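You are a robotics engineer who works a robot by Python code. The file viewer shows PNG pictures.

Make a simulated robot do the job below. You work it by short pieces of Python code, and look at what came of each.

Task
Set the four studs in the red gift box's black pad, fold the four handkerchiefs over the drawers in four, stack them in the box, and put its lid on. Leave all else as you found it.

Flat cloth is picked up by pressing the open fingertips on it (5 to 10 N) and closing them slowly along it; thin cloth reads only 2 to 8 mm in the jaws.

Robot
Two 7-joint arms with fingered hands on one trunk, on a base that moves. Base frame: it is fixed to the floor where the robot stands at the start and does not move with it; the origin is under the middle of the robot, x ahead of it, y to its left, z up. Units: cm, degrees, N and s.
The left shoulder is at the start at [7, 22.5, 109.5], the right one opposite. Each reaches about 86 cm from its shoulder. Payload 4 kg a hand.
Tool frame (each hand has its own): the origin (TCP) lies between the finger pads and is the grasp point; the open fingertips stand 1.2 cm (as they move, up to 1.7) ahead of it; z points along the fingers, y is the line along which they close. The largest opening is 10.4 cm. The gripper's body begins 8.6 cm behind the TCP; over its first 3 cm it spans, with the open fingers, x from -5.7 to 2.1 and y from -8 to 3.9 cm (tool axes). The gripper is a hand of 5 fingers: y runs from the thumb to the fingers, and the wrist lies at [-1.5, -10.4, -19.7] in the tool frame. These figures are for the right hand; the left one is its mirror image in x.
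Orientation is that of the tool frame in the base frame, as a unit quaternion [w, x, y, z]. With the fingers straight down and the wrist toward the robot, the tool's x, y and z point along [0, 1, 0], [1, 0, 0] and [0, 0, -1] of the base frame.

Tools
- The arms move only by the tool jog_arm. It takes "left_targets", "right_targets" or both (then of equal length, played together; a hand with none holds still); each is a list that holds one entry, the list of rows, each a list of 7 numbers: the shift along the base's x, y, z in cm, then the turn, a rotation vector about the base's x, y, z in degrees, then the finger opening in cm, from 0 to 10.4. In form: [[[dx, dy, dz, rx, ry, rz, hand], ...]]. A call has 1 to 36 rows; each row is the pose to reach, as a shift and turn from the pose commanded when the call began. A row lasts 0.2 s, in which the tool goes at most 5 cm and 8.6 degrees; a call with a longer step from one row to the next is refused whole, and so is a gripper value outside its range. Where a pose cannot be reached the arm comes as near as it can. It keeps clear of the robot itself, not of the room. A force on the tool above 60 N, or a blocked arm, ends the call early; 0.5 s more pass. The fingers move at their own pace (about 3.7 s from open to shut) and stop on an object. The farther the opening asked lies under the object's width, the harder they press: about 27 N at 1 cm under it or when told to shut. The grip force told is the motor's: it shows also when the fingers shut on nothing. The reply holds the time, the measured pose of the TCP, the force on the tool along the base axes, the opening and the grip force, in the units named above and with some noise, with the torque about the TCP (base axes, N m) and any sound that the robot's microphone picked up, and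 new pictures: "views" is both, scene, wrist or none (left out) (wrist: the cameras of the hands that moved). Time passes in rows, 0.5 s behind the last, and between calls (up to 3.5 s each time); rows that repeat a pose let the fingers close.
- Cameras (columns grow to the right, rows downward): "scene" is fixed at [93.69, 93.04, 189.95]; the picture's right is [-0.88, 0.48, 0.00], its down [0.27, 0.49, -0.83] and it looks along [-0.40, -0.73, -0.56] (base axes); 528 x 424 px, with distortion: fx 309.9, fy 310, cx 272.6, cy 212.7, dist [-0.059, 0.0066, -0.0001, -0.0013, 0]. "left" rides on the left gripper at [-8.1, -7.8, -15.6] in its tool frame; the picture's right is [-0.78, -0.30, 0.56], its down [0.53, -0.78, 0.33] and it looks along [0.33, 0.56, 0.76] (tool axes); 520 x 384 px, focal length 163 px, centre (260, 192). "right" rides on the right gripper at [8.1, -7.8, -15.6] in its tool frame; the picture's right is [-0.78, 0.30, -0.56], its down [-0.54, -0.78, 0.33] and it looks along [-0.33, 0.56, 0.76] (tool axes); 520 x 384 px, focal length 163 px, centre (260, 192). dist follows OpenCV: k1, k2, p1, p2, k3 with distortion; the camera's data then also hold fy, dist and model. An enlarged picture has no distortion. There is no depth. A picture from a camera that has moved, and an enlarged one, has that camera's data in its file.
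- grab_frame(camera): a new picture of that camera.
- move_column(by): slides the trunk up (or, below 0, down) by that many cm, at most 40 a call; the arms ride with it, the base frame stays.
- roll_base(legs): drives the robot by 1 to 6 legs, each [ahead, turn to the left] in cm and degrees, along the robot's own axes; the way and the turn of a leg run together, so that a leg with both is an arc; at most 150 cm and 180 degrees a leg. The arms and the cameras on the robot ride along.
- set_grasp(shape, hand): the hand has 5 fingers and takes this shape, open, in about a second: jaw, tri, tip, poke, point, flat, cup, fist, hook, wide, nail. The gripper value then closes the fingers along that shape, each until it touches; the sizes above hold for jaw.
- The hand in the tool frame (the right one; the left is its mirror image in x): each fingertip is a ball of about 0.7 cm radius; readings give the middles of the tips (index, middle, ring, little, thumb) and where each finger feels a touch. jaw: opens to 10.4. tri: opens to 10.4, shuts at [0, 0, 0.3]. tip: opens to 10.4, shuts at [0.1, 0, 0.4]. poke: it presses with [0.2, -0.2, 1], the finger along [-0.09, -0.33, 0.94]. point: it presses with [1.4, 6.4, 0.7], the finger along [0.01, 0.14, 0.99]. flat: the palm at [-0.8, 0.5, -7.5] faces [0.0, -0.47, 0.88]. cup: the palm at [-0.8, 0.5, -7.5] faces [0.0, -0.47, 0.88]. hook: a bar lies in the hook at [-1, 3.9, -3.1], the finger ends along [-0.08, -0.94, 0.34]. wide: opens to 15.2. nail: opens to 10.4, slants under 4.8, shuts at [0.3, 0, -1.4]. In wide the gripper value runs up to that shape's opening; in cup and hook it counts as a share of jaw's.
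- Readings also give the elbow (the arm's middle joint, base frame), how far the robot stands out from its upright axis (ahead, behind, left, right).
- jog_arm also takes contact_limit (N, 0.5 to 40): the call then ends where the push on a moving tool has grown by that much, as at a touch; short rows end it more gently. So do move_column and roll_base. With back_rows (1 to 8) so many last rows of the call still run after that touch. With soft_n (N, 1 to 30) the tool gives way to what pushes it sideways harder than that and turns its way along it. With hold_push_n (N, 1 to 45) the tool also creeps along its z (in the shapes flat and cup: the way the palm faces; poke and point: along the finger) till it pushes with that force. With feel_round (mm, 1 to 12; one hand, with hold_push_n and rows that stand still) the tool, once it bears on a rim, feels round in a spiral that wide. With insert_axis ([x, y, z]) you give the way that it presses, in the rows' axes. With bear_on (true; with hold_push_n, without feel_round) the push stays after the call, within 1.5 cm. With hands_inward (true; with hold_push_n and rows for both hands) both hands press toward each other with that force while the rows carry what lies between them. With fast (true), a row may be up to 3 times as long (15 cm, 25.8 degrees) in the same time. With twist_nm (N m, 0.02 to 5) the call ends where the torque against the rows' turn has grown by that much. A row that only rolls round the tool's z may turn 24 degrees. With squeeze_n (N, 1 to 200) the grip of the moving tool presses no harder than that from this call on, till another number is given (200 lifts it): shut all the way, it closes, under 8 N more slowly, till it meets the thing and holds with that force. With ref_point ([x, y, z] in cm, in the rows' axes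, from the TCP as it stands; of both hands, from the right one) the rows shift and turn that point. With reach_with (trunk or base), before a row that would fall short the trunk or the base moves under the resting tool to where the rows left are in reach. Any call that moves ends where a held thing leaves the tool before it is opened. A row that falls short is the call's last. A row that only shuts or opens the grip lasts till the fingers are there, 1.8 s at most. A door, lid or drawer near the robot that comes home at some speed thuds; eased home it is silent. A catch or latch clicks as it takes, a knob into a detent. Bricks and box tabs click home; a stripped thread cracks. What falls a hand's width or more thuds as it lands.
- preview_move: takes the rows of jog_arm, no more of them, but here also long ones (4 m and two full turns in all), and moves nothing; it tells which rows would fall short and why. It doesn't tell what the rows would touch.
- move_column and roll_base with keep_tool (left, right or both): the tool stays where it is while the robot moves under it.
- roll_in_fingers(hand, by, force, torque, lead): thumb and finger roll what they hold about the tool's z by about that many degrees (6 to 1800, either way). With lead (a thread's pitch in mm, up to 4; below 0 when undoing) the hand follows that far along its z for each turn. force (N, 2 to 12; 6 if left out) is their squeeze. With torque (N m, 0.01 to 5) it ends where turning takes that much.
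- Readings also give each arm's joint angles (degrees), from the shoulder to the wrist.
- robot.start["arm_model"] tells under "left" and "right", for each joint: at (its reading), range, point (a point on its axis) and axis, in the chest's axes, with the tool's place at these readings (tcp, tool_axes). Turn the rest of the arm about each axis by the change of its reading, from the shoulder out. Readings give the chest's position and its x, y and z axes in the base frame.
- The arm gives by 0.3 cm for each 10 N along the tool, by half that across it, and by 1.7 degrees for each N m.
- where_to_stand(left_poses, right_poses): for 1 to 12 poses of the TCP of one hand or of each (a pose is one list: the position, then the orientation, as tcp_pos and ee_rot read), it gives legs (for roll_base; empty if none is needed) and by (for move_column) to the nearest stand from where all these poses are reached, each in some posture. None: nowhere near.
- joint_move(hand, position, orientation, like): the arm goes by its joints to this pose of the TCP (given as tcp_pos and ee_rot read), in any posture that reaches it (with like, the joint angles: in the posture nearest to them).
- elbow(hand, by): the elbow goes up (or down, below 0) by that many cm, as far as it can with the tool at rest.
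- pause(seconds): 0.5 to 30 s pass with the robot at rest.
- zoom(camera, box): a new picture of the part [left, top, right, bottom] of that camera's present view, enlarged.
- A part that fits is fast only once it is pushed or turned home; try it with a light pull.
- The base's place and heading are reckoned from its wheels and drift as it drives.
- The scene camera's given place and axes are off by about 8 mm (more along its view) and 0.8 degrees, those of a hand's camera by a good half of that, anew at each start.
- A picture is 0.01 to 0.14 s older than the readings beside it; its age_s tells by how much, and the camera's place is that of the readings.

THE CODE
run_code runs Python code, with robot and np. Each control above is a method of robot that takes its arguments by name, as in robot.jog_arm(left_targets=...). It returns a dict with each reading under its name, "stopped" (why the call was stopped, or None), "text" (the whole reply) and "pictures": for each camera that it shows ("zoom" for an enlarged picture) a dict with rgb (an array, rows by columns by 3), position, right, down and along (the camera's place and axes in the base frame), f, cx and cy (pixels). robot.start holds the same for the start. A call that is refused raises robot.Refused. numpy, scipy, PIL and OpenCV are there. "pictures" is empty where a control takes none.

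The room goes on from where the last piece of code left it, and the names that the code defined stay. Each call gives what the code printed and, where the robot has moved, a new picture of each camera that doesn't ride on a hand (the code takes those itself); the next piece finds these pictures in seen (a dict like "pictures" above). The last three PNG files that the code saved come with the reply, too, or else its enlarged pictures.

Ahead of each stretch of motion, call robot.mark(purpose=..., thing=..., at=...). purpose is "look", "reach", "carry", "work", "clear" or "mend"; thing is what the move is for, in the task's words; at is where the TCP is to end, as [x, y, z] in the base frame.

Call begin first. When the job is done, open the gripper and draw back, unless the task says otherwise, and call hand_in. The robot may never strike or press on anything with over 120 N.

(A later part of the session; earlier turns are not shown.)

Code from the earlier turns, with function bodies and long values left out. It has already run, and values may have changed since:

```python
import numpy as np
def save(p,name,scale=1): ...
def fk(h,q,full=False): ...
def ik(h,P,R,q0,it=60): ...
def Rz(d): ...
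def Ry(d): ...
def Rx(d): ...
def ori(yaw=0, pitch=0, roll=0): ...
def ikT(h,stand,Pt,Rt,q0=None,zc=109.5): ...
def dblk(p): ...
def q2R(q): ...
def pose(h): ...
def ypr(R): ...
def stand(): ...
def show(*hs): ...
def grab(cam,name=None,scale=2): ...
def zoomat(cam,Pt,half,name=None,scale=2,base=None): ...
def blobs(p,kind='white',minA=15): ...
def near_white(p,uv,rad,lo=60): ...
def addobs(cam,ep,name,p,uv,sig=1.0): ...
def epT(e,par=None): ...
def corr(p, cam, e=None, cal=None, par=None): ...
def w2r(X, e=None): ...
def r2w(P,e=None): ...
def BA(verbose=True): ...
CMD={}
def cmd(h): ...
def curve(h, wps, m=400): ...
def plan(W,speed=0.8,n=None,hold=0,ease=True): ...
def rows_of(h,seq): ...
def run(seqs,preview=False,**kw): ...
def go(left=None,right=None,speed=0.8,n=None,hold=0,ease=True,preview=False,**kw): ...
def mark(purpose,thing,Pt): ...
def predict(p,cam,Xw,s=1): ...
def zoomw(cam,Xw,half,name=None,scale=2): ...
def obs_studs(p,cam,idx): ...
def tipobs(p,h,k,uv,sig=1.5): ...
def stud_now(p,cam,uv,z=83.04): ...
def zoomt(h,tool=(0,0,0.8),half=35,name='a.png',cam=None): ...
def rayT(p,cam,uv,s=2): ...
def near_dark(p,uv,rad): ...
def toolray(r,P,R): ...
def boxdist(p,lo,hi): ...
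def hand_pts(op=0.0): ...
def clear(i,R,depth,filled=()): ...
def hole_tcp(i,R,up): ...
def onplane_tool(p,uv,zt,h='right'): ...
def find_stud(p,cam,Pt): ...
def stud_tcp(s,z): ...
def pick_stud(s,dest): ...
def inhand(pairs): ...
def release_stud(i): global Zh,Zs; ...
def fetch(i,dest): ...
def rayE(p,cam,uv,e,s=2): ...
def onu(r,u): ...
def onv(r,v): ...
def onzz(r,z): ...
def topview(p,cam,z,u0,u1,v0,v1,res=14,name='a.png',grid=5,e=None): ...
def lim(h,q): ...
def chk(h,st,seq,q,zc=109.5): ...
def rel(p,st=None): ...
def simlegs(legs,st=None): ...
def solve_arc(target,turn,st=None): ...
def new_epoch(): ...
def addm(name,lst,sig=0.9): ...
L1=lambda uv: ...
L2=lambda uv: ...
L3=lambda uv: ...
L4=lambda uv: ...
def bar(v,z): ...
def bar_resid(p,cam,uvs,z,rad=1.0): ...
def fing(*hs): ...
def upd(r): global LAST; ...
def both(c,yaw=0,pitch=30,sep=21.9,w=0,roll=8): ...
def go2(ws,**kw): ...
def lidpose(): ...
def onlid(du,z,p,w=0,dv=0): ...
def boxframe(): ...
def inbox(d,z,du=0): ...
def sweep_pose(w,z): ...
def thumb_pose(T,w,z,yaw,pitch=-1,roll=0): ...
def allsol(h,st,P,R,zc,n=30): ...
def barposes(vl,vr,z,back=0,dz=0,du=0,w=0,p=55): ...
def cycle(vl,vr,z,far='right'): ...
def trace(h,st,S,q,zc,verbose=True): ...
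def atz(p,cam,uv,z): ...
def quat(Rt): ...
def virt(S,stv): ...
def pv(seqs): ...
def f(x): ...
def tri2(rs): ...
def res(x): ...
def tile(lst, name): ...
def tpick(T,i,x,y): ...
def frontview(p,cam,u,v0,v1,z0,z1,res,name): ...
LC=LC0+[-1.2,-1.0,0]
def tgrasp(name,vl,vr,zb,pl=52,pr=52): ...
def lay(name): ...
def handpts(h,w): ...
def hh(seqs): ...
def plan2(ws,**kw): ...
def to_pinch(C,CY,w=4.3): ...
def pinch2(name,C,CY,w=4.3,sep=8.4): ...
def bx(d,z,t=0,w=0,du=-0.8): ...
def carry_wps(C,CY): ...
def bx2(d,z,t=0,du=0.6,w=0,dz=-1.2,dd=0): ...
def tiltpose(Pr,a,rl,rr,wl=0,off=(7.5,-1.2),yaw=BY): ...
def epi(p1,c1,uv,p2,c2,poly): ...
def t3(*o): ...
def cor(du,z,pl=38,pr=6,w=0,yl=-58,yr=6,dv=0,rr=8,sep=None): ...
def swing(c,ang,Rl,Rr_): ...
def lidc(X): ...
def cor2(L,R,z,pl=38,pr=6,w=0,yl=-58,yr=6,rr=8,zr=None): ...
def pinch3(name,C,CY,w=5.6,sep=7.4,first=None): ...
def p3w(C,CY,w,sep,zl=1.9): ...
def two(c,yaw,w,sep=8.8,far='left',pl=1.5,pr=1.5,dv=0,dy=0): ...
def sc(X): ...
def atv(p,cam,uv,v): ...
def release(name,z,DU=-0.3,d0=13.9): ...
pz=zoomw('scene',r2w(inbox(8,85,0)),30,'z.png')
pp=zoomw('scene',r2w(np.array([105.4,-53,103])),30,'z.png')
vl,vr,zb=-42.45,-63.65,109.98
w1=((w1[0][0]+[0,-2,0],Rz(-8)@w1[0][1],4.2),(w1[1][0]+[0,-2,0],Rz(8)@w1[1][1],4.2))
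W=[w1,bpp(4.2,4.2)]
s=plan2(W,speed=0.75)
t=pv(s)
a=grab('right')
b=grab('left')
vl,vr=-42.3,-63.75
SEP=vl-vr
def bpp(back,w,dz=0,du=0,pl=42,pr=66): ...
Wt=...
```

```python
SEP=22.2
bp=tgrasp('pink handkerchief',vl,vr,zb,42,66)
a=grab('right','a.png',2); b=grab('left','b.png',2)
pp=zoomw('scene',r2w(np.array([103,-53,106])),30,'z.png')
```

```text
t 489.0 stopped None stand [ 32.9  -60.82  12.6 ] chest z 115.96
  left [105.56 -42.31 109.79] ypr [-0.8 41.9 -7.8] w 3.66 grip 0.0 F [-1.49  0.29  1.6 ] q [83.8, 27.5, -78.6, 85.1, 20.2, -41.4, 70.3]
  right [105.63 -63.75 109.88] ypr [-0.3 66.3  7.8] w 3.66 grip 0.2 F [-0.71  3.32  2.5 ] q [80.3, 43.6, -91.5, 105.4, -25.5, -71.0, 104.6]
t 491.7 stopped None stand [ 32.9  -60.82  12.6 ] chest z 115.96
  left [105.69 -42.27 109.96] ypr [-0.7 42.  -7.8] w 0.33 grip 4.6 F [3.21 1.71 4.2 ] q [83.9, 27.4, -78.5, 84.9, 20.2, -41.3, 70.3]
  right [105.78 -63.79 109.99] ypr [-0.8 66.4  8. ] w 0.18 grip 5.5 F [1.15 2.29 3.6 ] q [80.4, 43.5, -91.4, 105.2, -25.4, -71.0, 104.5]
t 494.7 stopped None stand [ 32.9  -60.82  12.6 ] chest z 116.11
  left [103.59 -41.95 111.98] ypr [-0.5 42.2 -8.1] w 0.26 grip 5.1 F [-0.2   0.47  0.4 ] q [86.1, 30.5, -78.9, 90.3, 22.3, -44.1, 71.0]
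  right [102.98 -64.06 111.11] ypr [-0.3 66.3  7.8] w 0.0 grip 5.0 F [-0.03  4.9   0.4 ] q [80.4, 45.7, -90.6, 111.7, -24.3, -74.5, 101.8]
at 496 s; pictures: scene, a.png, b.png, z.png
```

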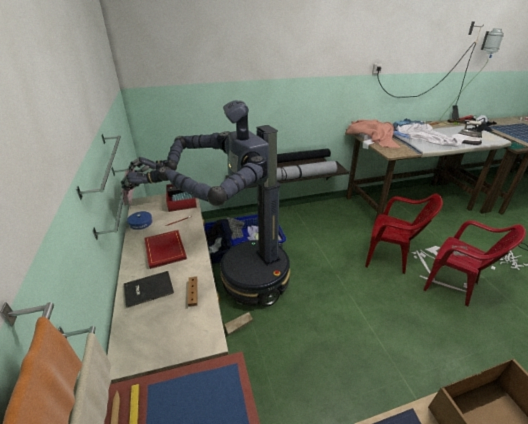

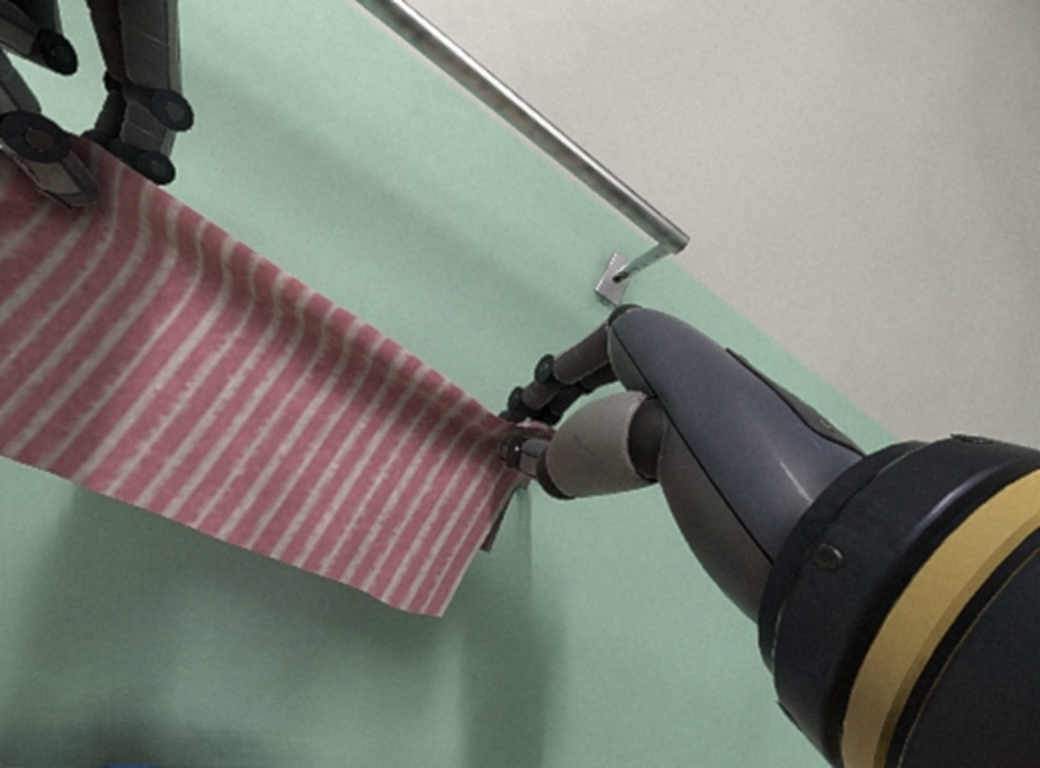

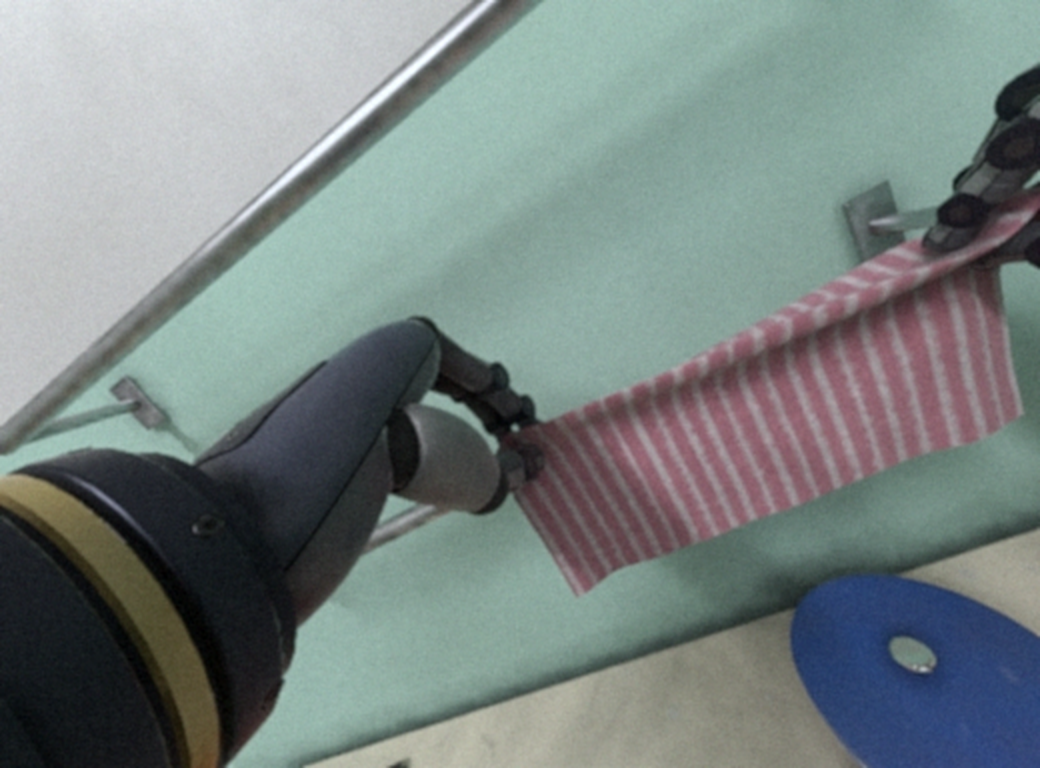

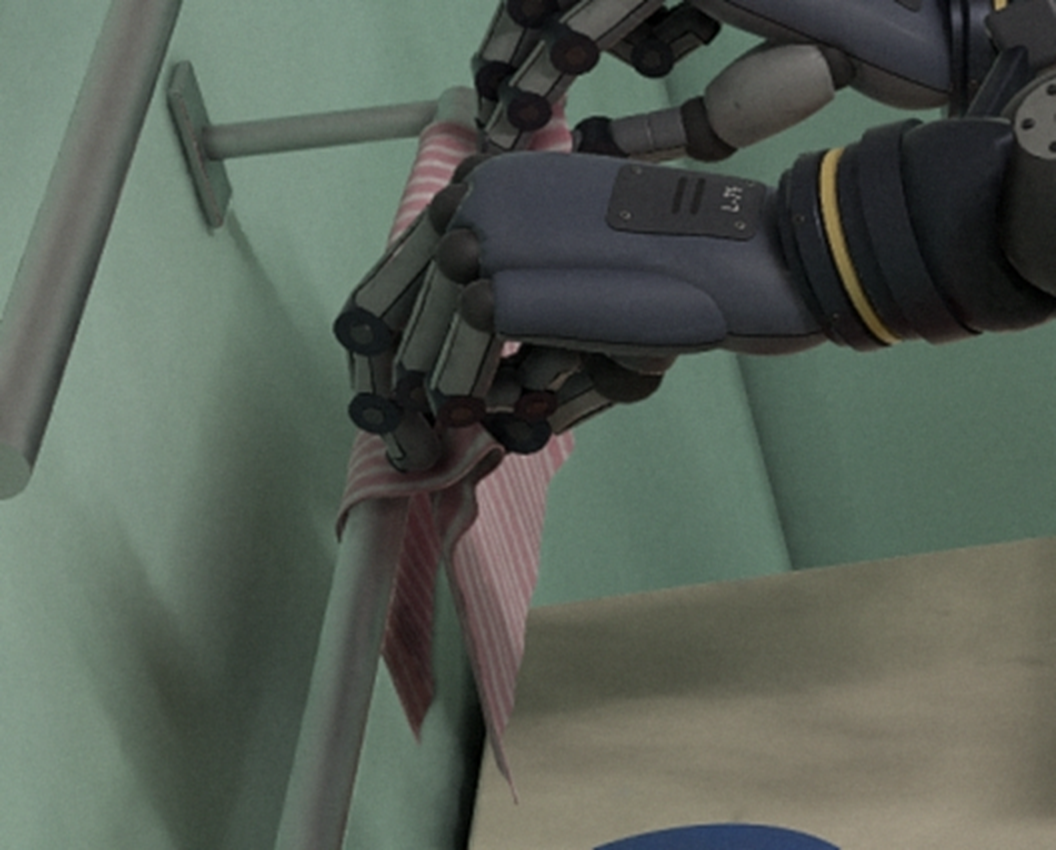

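```python
W=[bpp(3,0,6,-2,42,62),bpp(3,0,10.5,-6,42,54),both([95.5,-43,121.5],3,44,SEP),onlid(5,33,38),onlid(7.5,22,31),onlid(8.3,13,28)]
s=plan2(W,speed=0.5); t=pv(s); print(t,len(s['left'])); assert t.startswith('every')
mark('carry','pink handkerchief',(W[-1][0][0]+W[-1][1][0])/2)
r=run(s,squeeze_n=10); show('left','right')
a=grab('right','a.png',2); b=grab('left','b.png',2)
pz=zoomw('scene',r2w(LC+[6,0,5]),36,'z.png')
```

```text
every row is in reach 27
t 501.5 stopped None stand [ 32.9  -60.82  12.6 ] chest z 116.06
  left [ 95.94 -15.71  95.24] ypr [ 7. 28. -8.] w 0.04 grip 9.7 F [0.06 1.14 1.  ] q [74.9, 58.4, -83.5, 86.9, 43.4, -23.6, 51.3]
  right [ 98.71 -37.69  95.25] ypr [ 7.1 28.5  8. ] w 0.0 grip 10.5 F [-0.52  2.44  1.4 ] q [79.7, 4.0, -91.7, 76.6, 14.4, -71.2, 94.4]
at 502 s; pictures: scene, a.png, b.png, z.png
```

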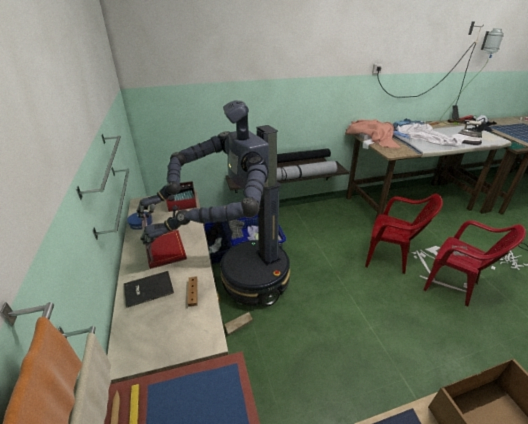

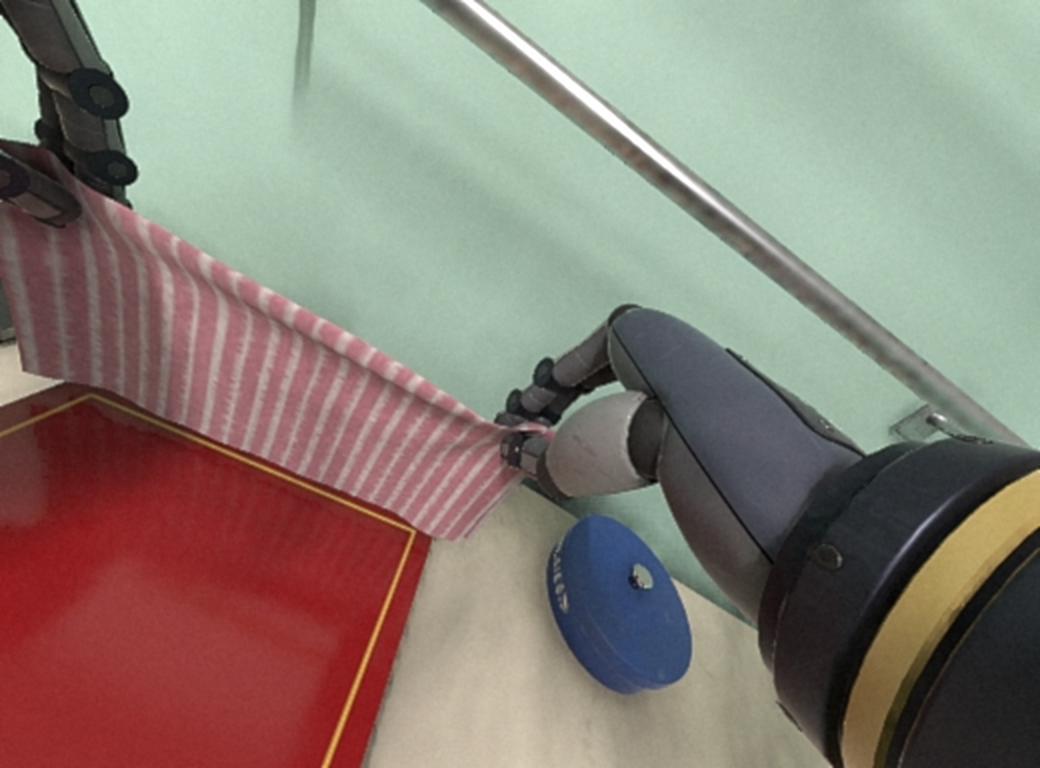

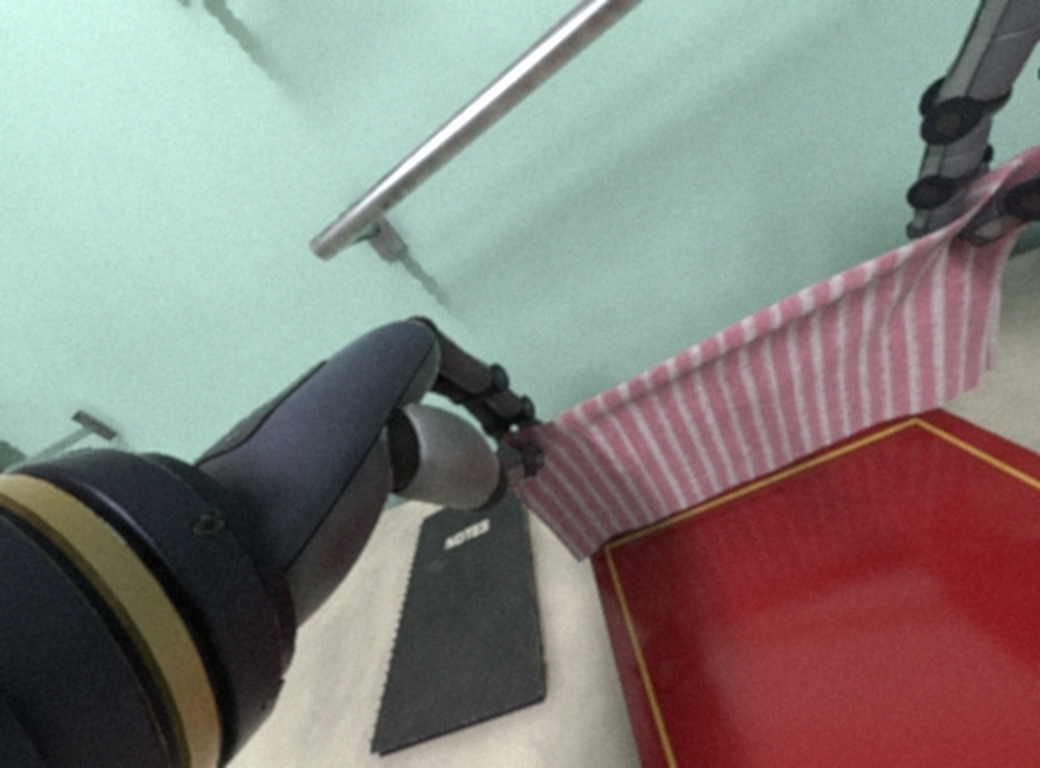

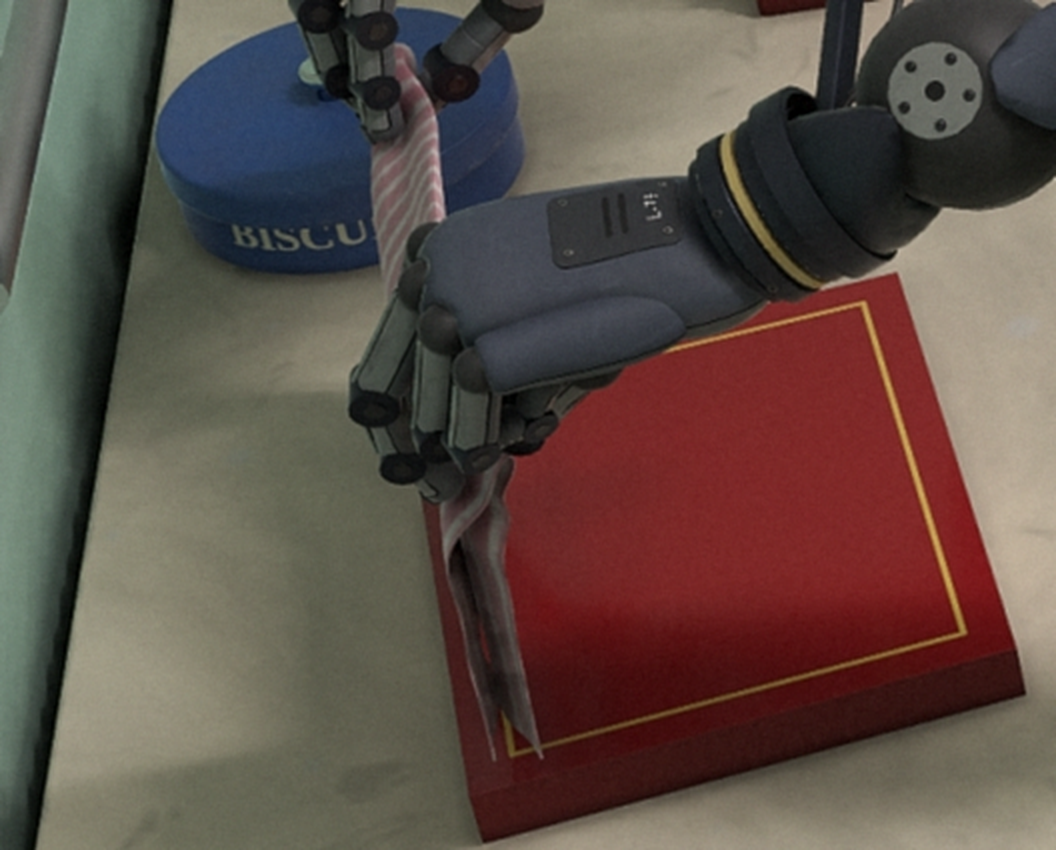

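```python
lay('pink handkerchief')
a=grab('right','a.png',2); b=grab('left','b.png',2)
pz=zoomw('scene',r2w(LC+[2,0,1]),36,'z.png')
topview(a,'right',82.45,76,104,-44,-10,22,'ta.png',2)
topview(b,'left',82.45,76,104,-44,-10,22,'tb.png',2)
```

```text
t 505.0 stopped None stand [ 32.9  -60.82  12.6 ] chest z 116.08
  left [ 83.5  -17.27  84.1 ] ypr [ 7.2 20.  -8. ] w 0.04 grip 10.2 F [-1.36 -0.8  -0.4 ] q [55.2, 70.5, -79.1, 104.4, 22.1, -24.9, 69.7]
  right [ 86.22 -39.27  84.09] ypr [ 7.  20.3  7.9] w 0.0 grip 9.1 F [-0.91  1.85  1.  ] q [68.0, 5.1, -96.8, 91.6, 9.4, -83.7, 103.8]
t 508.0 stopped None stand [ 32.89 -60.83  12.6 ] chest z 116.1
  left [ 80.28 -17.6   89.21] ypr [ 7.1 16.2 -8.1] w 4.22 grip 0.1 F [-0.76 -0.27  0.8 ] q [63.4, 77.6, -80.9, 113.4, 39.8, -31.0, 58.0]
  right [ 83.04 -39.67  89.22] ypr [ 6.9 16.4  7.9] w 4.25 grip 0.0 F [-0.07  2.23 -1.6 ] q [71.5, 5.5, -91.7, 100.1, 17.3, -92.0, 101.1]
at 508 s; pictures: scene, z.png, ta.png, tb.png
```

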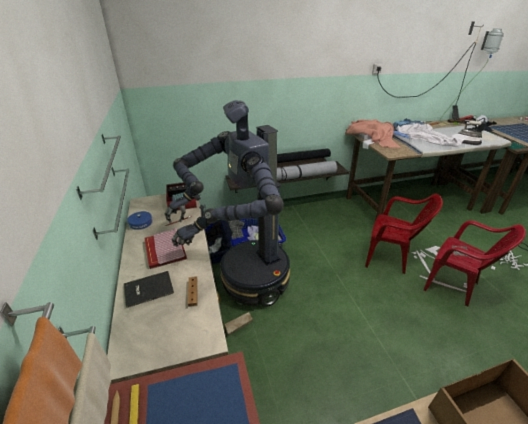

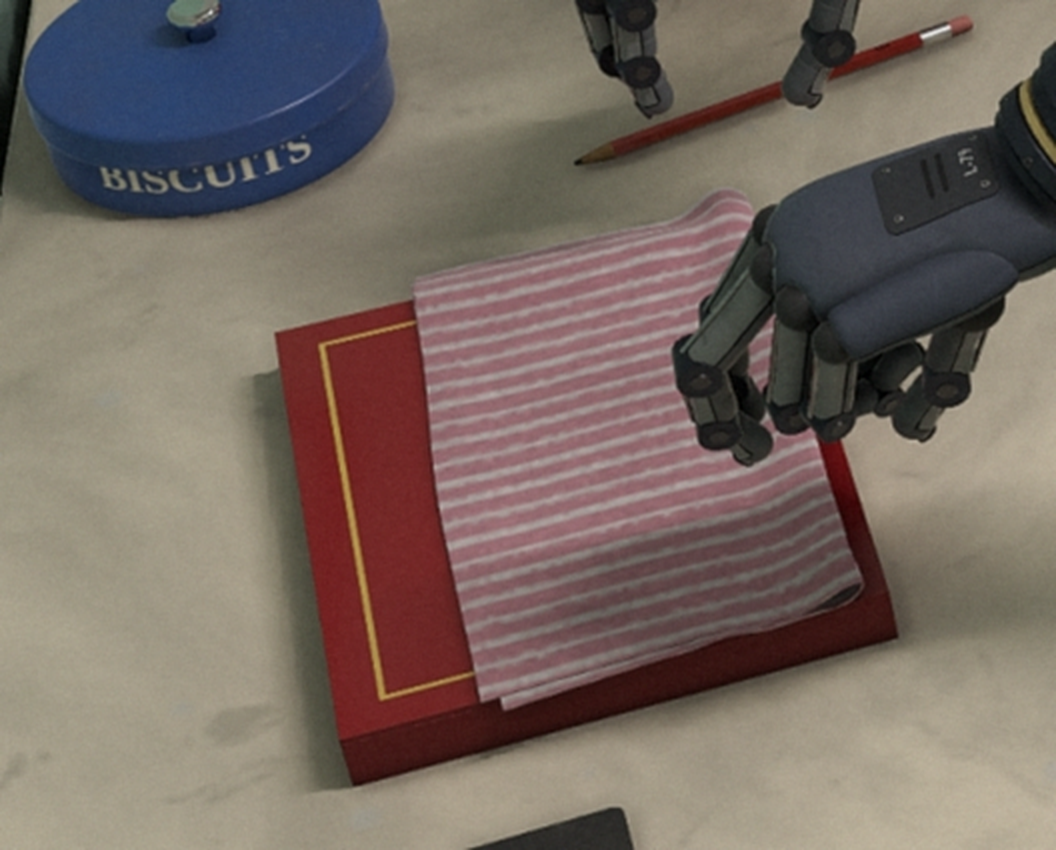

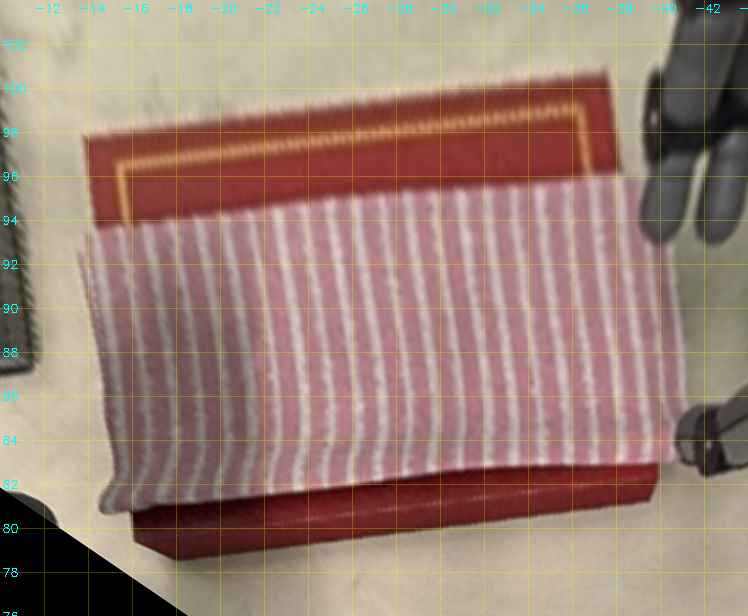

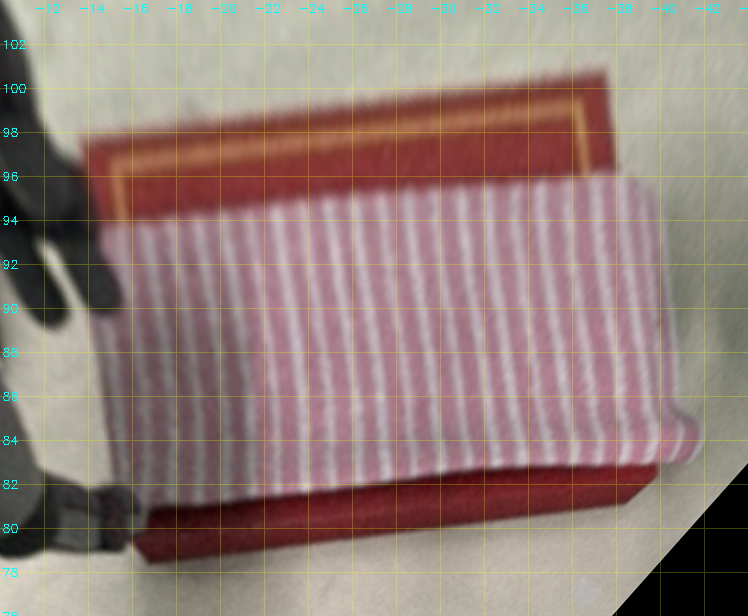

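```python
C=np.array([88.5,-27.55,82.21]); CY=6.0
RL,RR=-3,-6
Wp=p3w(C,CY,5.6,7.4,0.8); Wp[0]=two(C+[-2.5,0,7],CY,5.6,6,dv=8,dy=45,pl=8,pr=8)
Wc=carry_wps(C,CY)+[bx(3,92.6,3,du=-0.3),bx(7.2,89.9,6,du=-0.3),bx(10.6,87.9,8,du=-0.3),bx(13.9,86.6,8,du=-0.3)]
s=plan2(Wp+Wc,speed=0.8); t=pv(s); print(t,hh(s).min())
if t.startswith('every') and hh(s).min()>=0.3:
    pinch3('pink handkerchief',C,CY,5.6,7.4,first=Wp[0])
    pz=zoomw('scene',r2w(LC+[2,0,1]),36,'z.png')
    a=grab('right','a.png',2); b=grab('left','b.png',2)
```

```text
every row is in reach 0.4
0.4 every row is in reach
t 512.3 stopped None stand [ 32.9  -60.82  12.6 ] chest z 116.07
  left [ 92.14 -27.23  84.07] ypr [-83.7   1.7  -3.2] w 5.51 grip 0.0 F [ 0.85 -0.13 -0.5 ] q [75.9, 18.4, -77.1, 22.8, 115.6, -86.8, -95.5]
  right [ 84.81 -27.9   84.09] ypr [96.   1.4 -6.4] w 5.48 grip 0.1 F [-0.43  1.03  0.1 ] q [75.6, -10.0, -89.9, 47.9, 92.4, -45.8, -33.6]
t 513.5 stopped None stand [ 32.9  -60.82  12.6 ] chest z 116.08
  left [ 92.11 -27.29  83.57] ypr [-84.1   1.2  -2.9] w 5.59 grip 0.1 F [ 0.94 -0.1   5.6 ] q [75.7, 17.2, -77.0, 20.6, 115.1, -86.9, -97.1]
  right [ 84.85 -27.94  83.59] ypr [96.   1.3 -6.4] w 5.51 grip 0.1 F [-0.94  1.54  6.  ] q [75.0, -10.5, -89.8, 46.7, 92.2, -45.7, -34.6]
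t 514.6 stopped stopped in row 2 (left hand): the held thing left the tool; the commanded pose is now the measured one stand [ 32.9  -60.82  12.6 ] chest z 116.06
  left [ 92.29 -27.24  83.61] ypr [-84.1   1.   -2.8] w 4.92 grip 0.0 F [ 0.89 -1.75  2.5 ] q [75.9, 16.9, -76.9, 20.1, 114.9, -86.9, -97.2]
  right [ 84.94 -27.95  83.58] ypr [95.9  1.5 -6.3] w 3.48 grip 4.9 F [-1.74  0.96  1.9 ] q [74.9, -10.3, -89.6, 46.9, 92.3, -45.6, -34.7]
stopped in row 2 (left hand): the held thing left the tool; the commanded pose is now the measured one
at 515 s; pictures: scene, z.png, a.png, b.png
```

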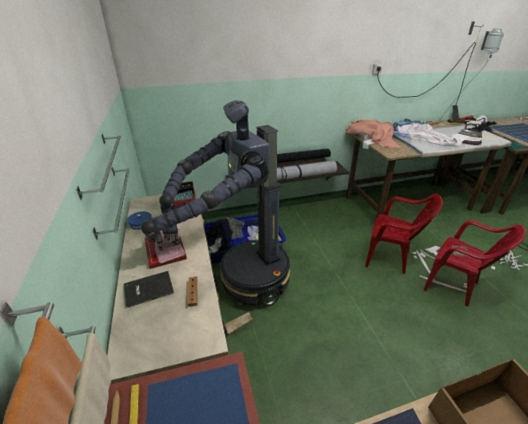

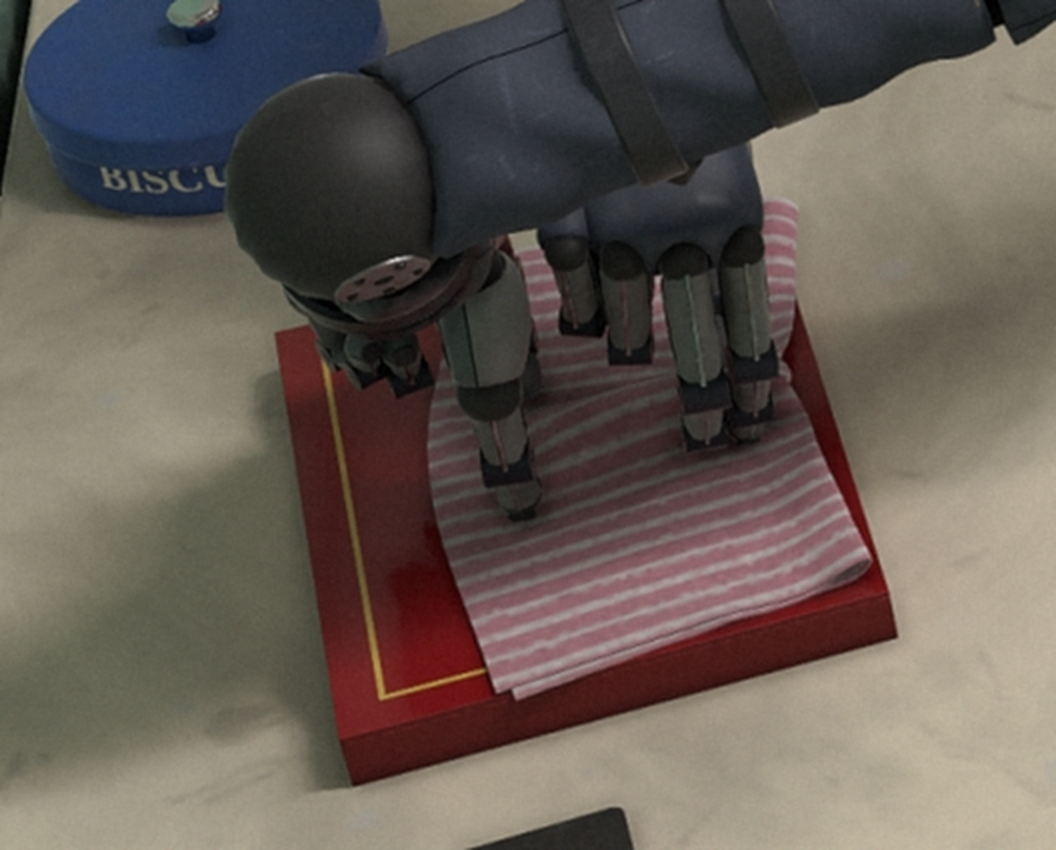

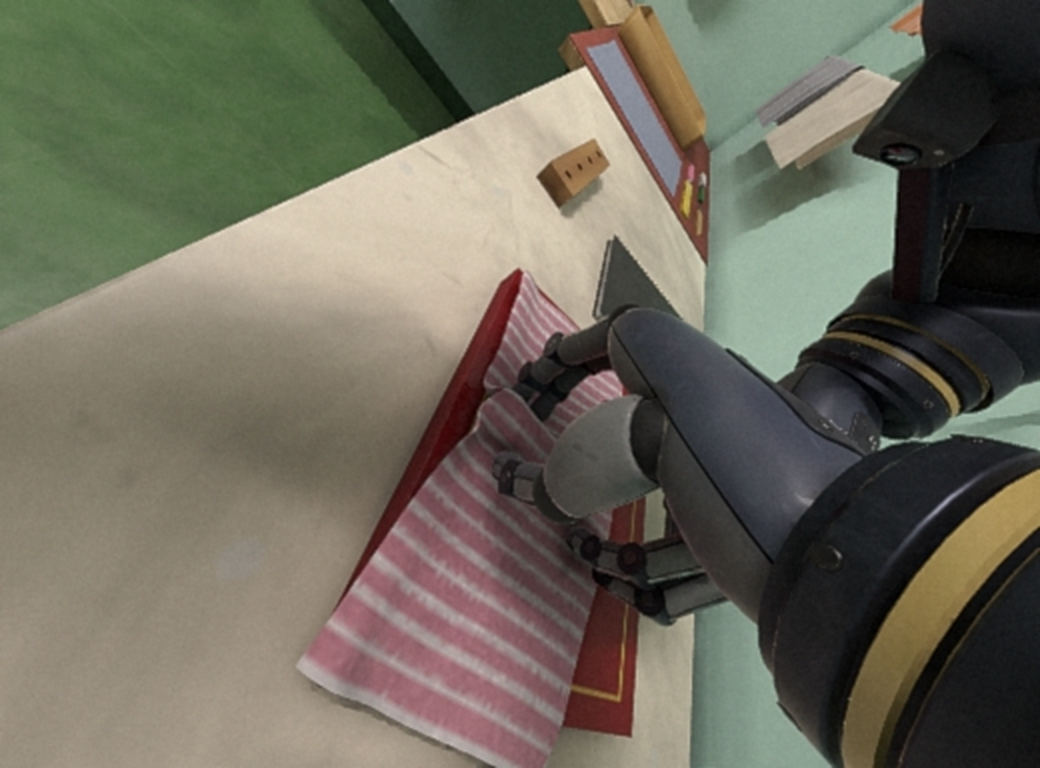

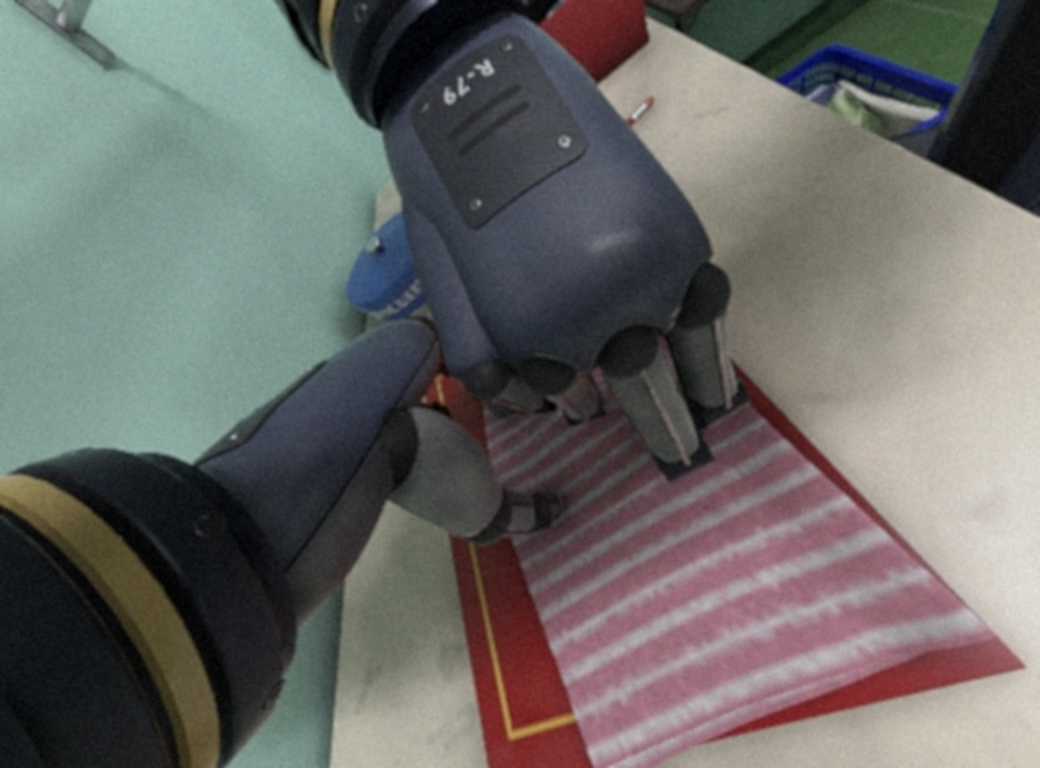

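```python
CMD.clear()
mark('work','pink handkerchief',C+[0,0,1.4])
r=go2([((None,None,4.9),(None,None,3.45))],n=3,ease=False,hold_push_n=7); show('left','right')
if not r['stopped']:
    wl=np.linspace(4.9,0,15)[1:]; 
    Pl,Rl,_=cmd('left'); Pr,Rr,_=cmd('right')
    s={'left':[(Pl,Rl,w) for w in wl],'right':[(Pr,Rr,min(w,3.45)) for w in wl]}
    r=run(s,hold_push_n=7,squeeze_n=15); show('left','right')
pz=zoomw('scene',r2w(LC+[2,0,1]),36,'z.png')
a=grab('right','a.png',2); b=grab('left','b.png',2)
```

```text
t 516.0 stopped None stand [ 32.9  -60.82  12.6 ] chest z 116.09
  left [ 92.21 -27.24  83.57] ypr [-84.1   0.9  -2.6] w 5.0 grip 0.0 F [1.8  0.18 7.4 ] q [75.7, 16.9, -76.9, 20.1, 114.7, -86.7, -97.4]
  right [ 84.86 -27.9   83.6 ] ypr [96.   1.5 -6.4] w 3.44 grip 0.0 F [-1.42  1.84  7.8 ] q [74.8, -10.5, -89.5, 46.4, 92.3, -45.6, -35.0]
t 522.1 stopped None stand [ 32.9  -60.82  12.6 ] chest z 116.08
  left [ 92.19 -27.25  83.32] ypr [-84.1   1.3  -2.7] w 1.18 grip 15.2 F [-0.46  0.72  5.7 ] q [75.5, 16.3, -76.4, 18.8, 114.7, -87.1, -98.1]
  right [ 84.92 -27.86  83.53] ypr [95.9  1.7 -6.5] w 0.55 grip 15.3 F [0.03 1.75 7.7 ] q [74.6, -10.5, -89.3, 46.5, 92.0, -45.5, -35.0]
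at 522 s; pictures: scene, z.png, a.png, b.png
```

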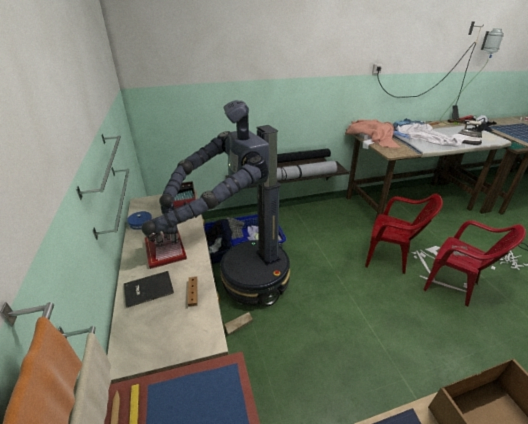

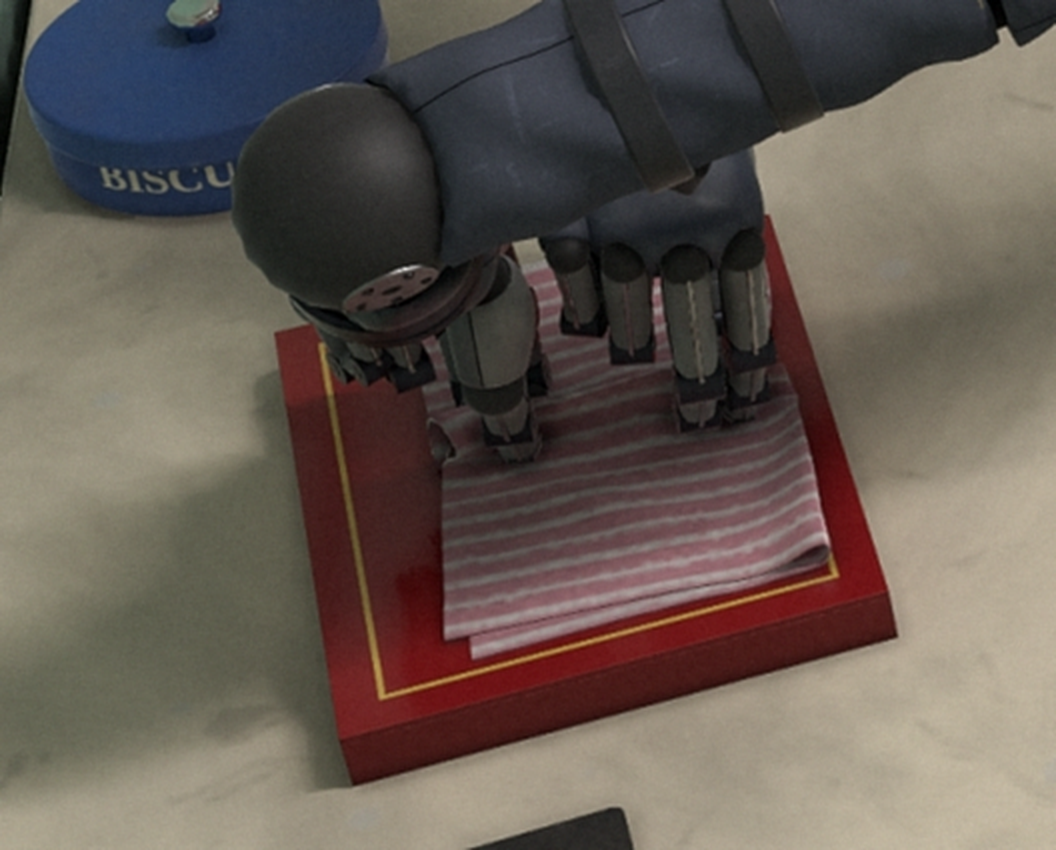

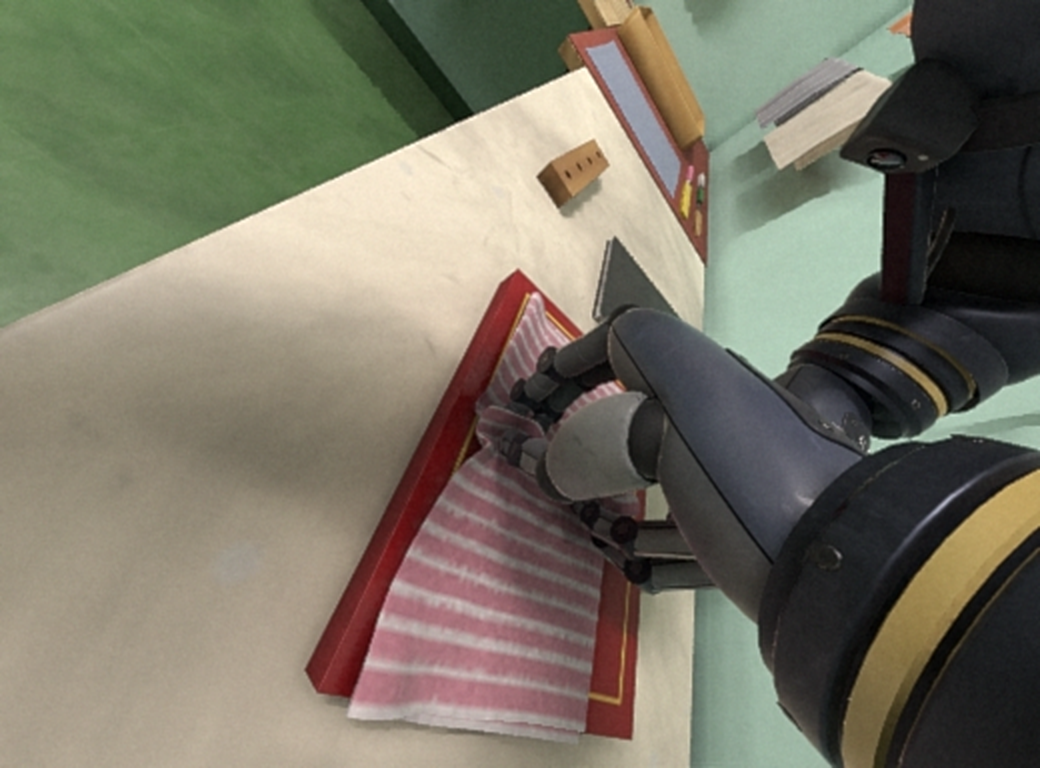

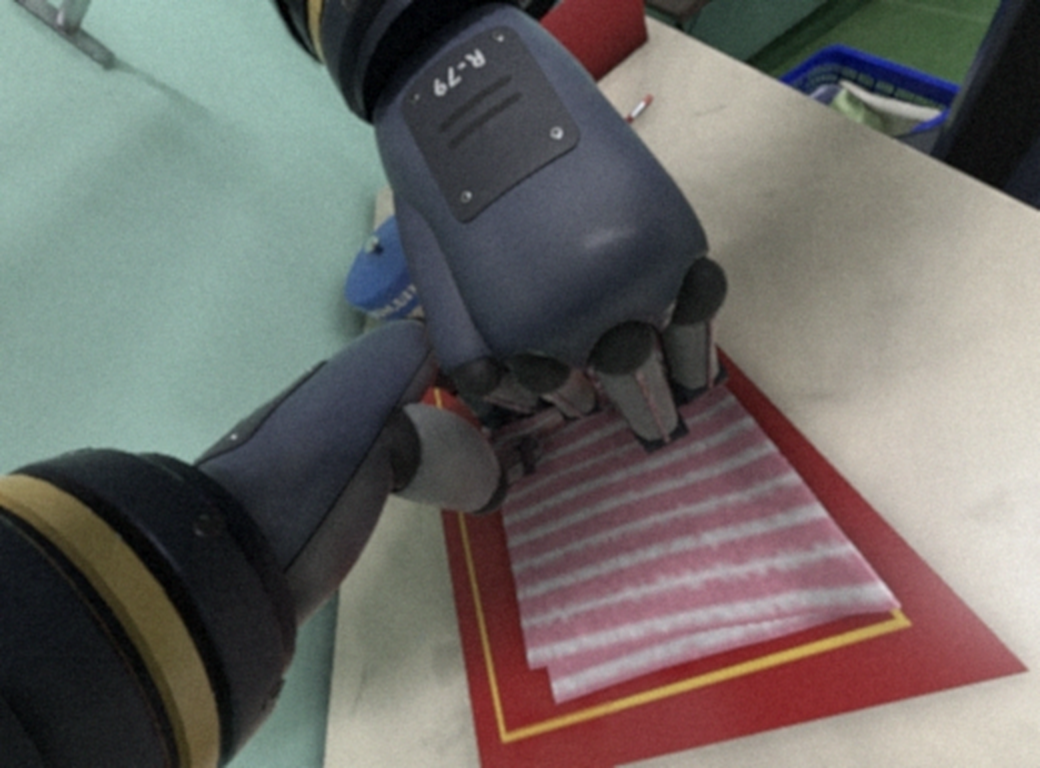

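```python
for n,uv in dict(Rfold=(349,716),Rtop=(585,731),Rbot=(578,743)).items():
    X=atz(a,'right',uv,82.45); print(n,sc(X))
for n,uv in dict(Ltop=(443,640),Lbot=(470,660),Lfold=(830,555)).items():
    X=atz(pz,'scene',uv,82.45); print(n,sc(X))
CMD.clear(); SP=7.3
W=carry_wps(C,CY); W[-1]=bx(-3,95.5,du=-0.3)
s=plan2(W,speed=0.5); t=pv(s); print(t,hh(s).min()); assert t.startswith('every')
mark('carry','pink handkerchief',inbox(13.9,86.6,-0.3))
r=go2(W[:1],n=4); show('left','right')
if not r['stopped'] and r['left_width']>0.25 and r['right_width']>0.1:
    r=go2(W[1:],speed=0.5); show('left','right')
pz=zoomw('scene',r2w((pose('left')[0]+pose('right')[0])/2+[0,0,-5]),36,'z.png')
a=grab('right','a.png',2); b=grab('left','b.png',2)
```

```text
Rfold [ -5.81 -12.19   0.24]
Rtop [  6.93 -11.4    0.24]
Rbot [  6.49 -11.88   0.24]
Ltop [7.04 9.34 0.24]
Lbot [ 6.27 10.77  0.24]
Lfold [-6.27 10.06  0.24]
every row is in reach 0.3
t 523.5 stopped None stand [ 32.9  -60.82  12.6 ] chest z 116.07
  left [ 92.09 -27.1   85.73] ypr [-84.1   1.4  -3.5] w 0.55 grip 14.9 F [-0.31  0.96 -1.2 ] q [76.9, 19.3, -75.6, 24.7, 114.1, -88.4, -93.7]
  right [ 85.05 -27.99  85.73] ypr [96.   1.  -6.1] w 0.18 grip 15.0 F [-0.41  0.94 -0.8 ] q [76.9, -9.7, -88.5, 48.7, 91.7, -47.9, -32.6]
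t 528.0 stopped None stand [ 32.9  -60.82  12.6 ] chest z 116.0
  left [ 82.07 -61.02  95.01] ypr [-90.6   1.2  -3.4] w 0.55 grip 14.6 F [-1.33 -0.49 -1.6 ] q [82.1, 11.8, -81.6, 80.7, 106.8, -66.2, -38.3]
  right [ 74.93 -61.11  95.02] ypr [89.9  1.  -6.2] w 0.15 grip 15.4 F [1.46 0.82 0.2 ] q [88.4, 55.8, -91.2, 129.4, 84.3, -50.3, -4.4]
at 529 s; pictures: scene, z.png, a.png, b.png
```

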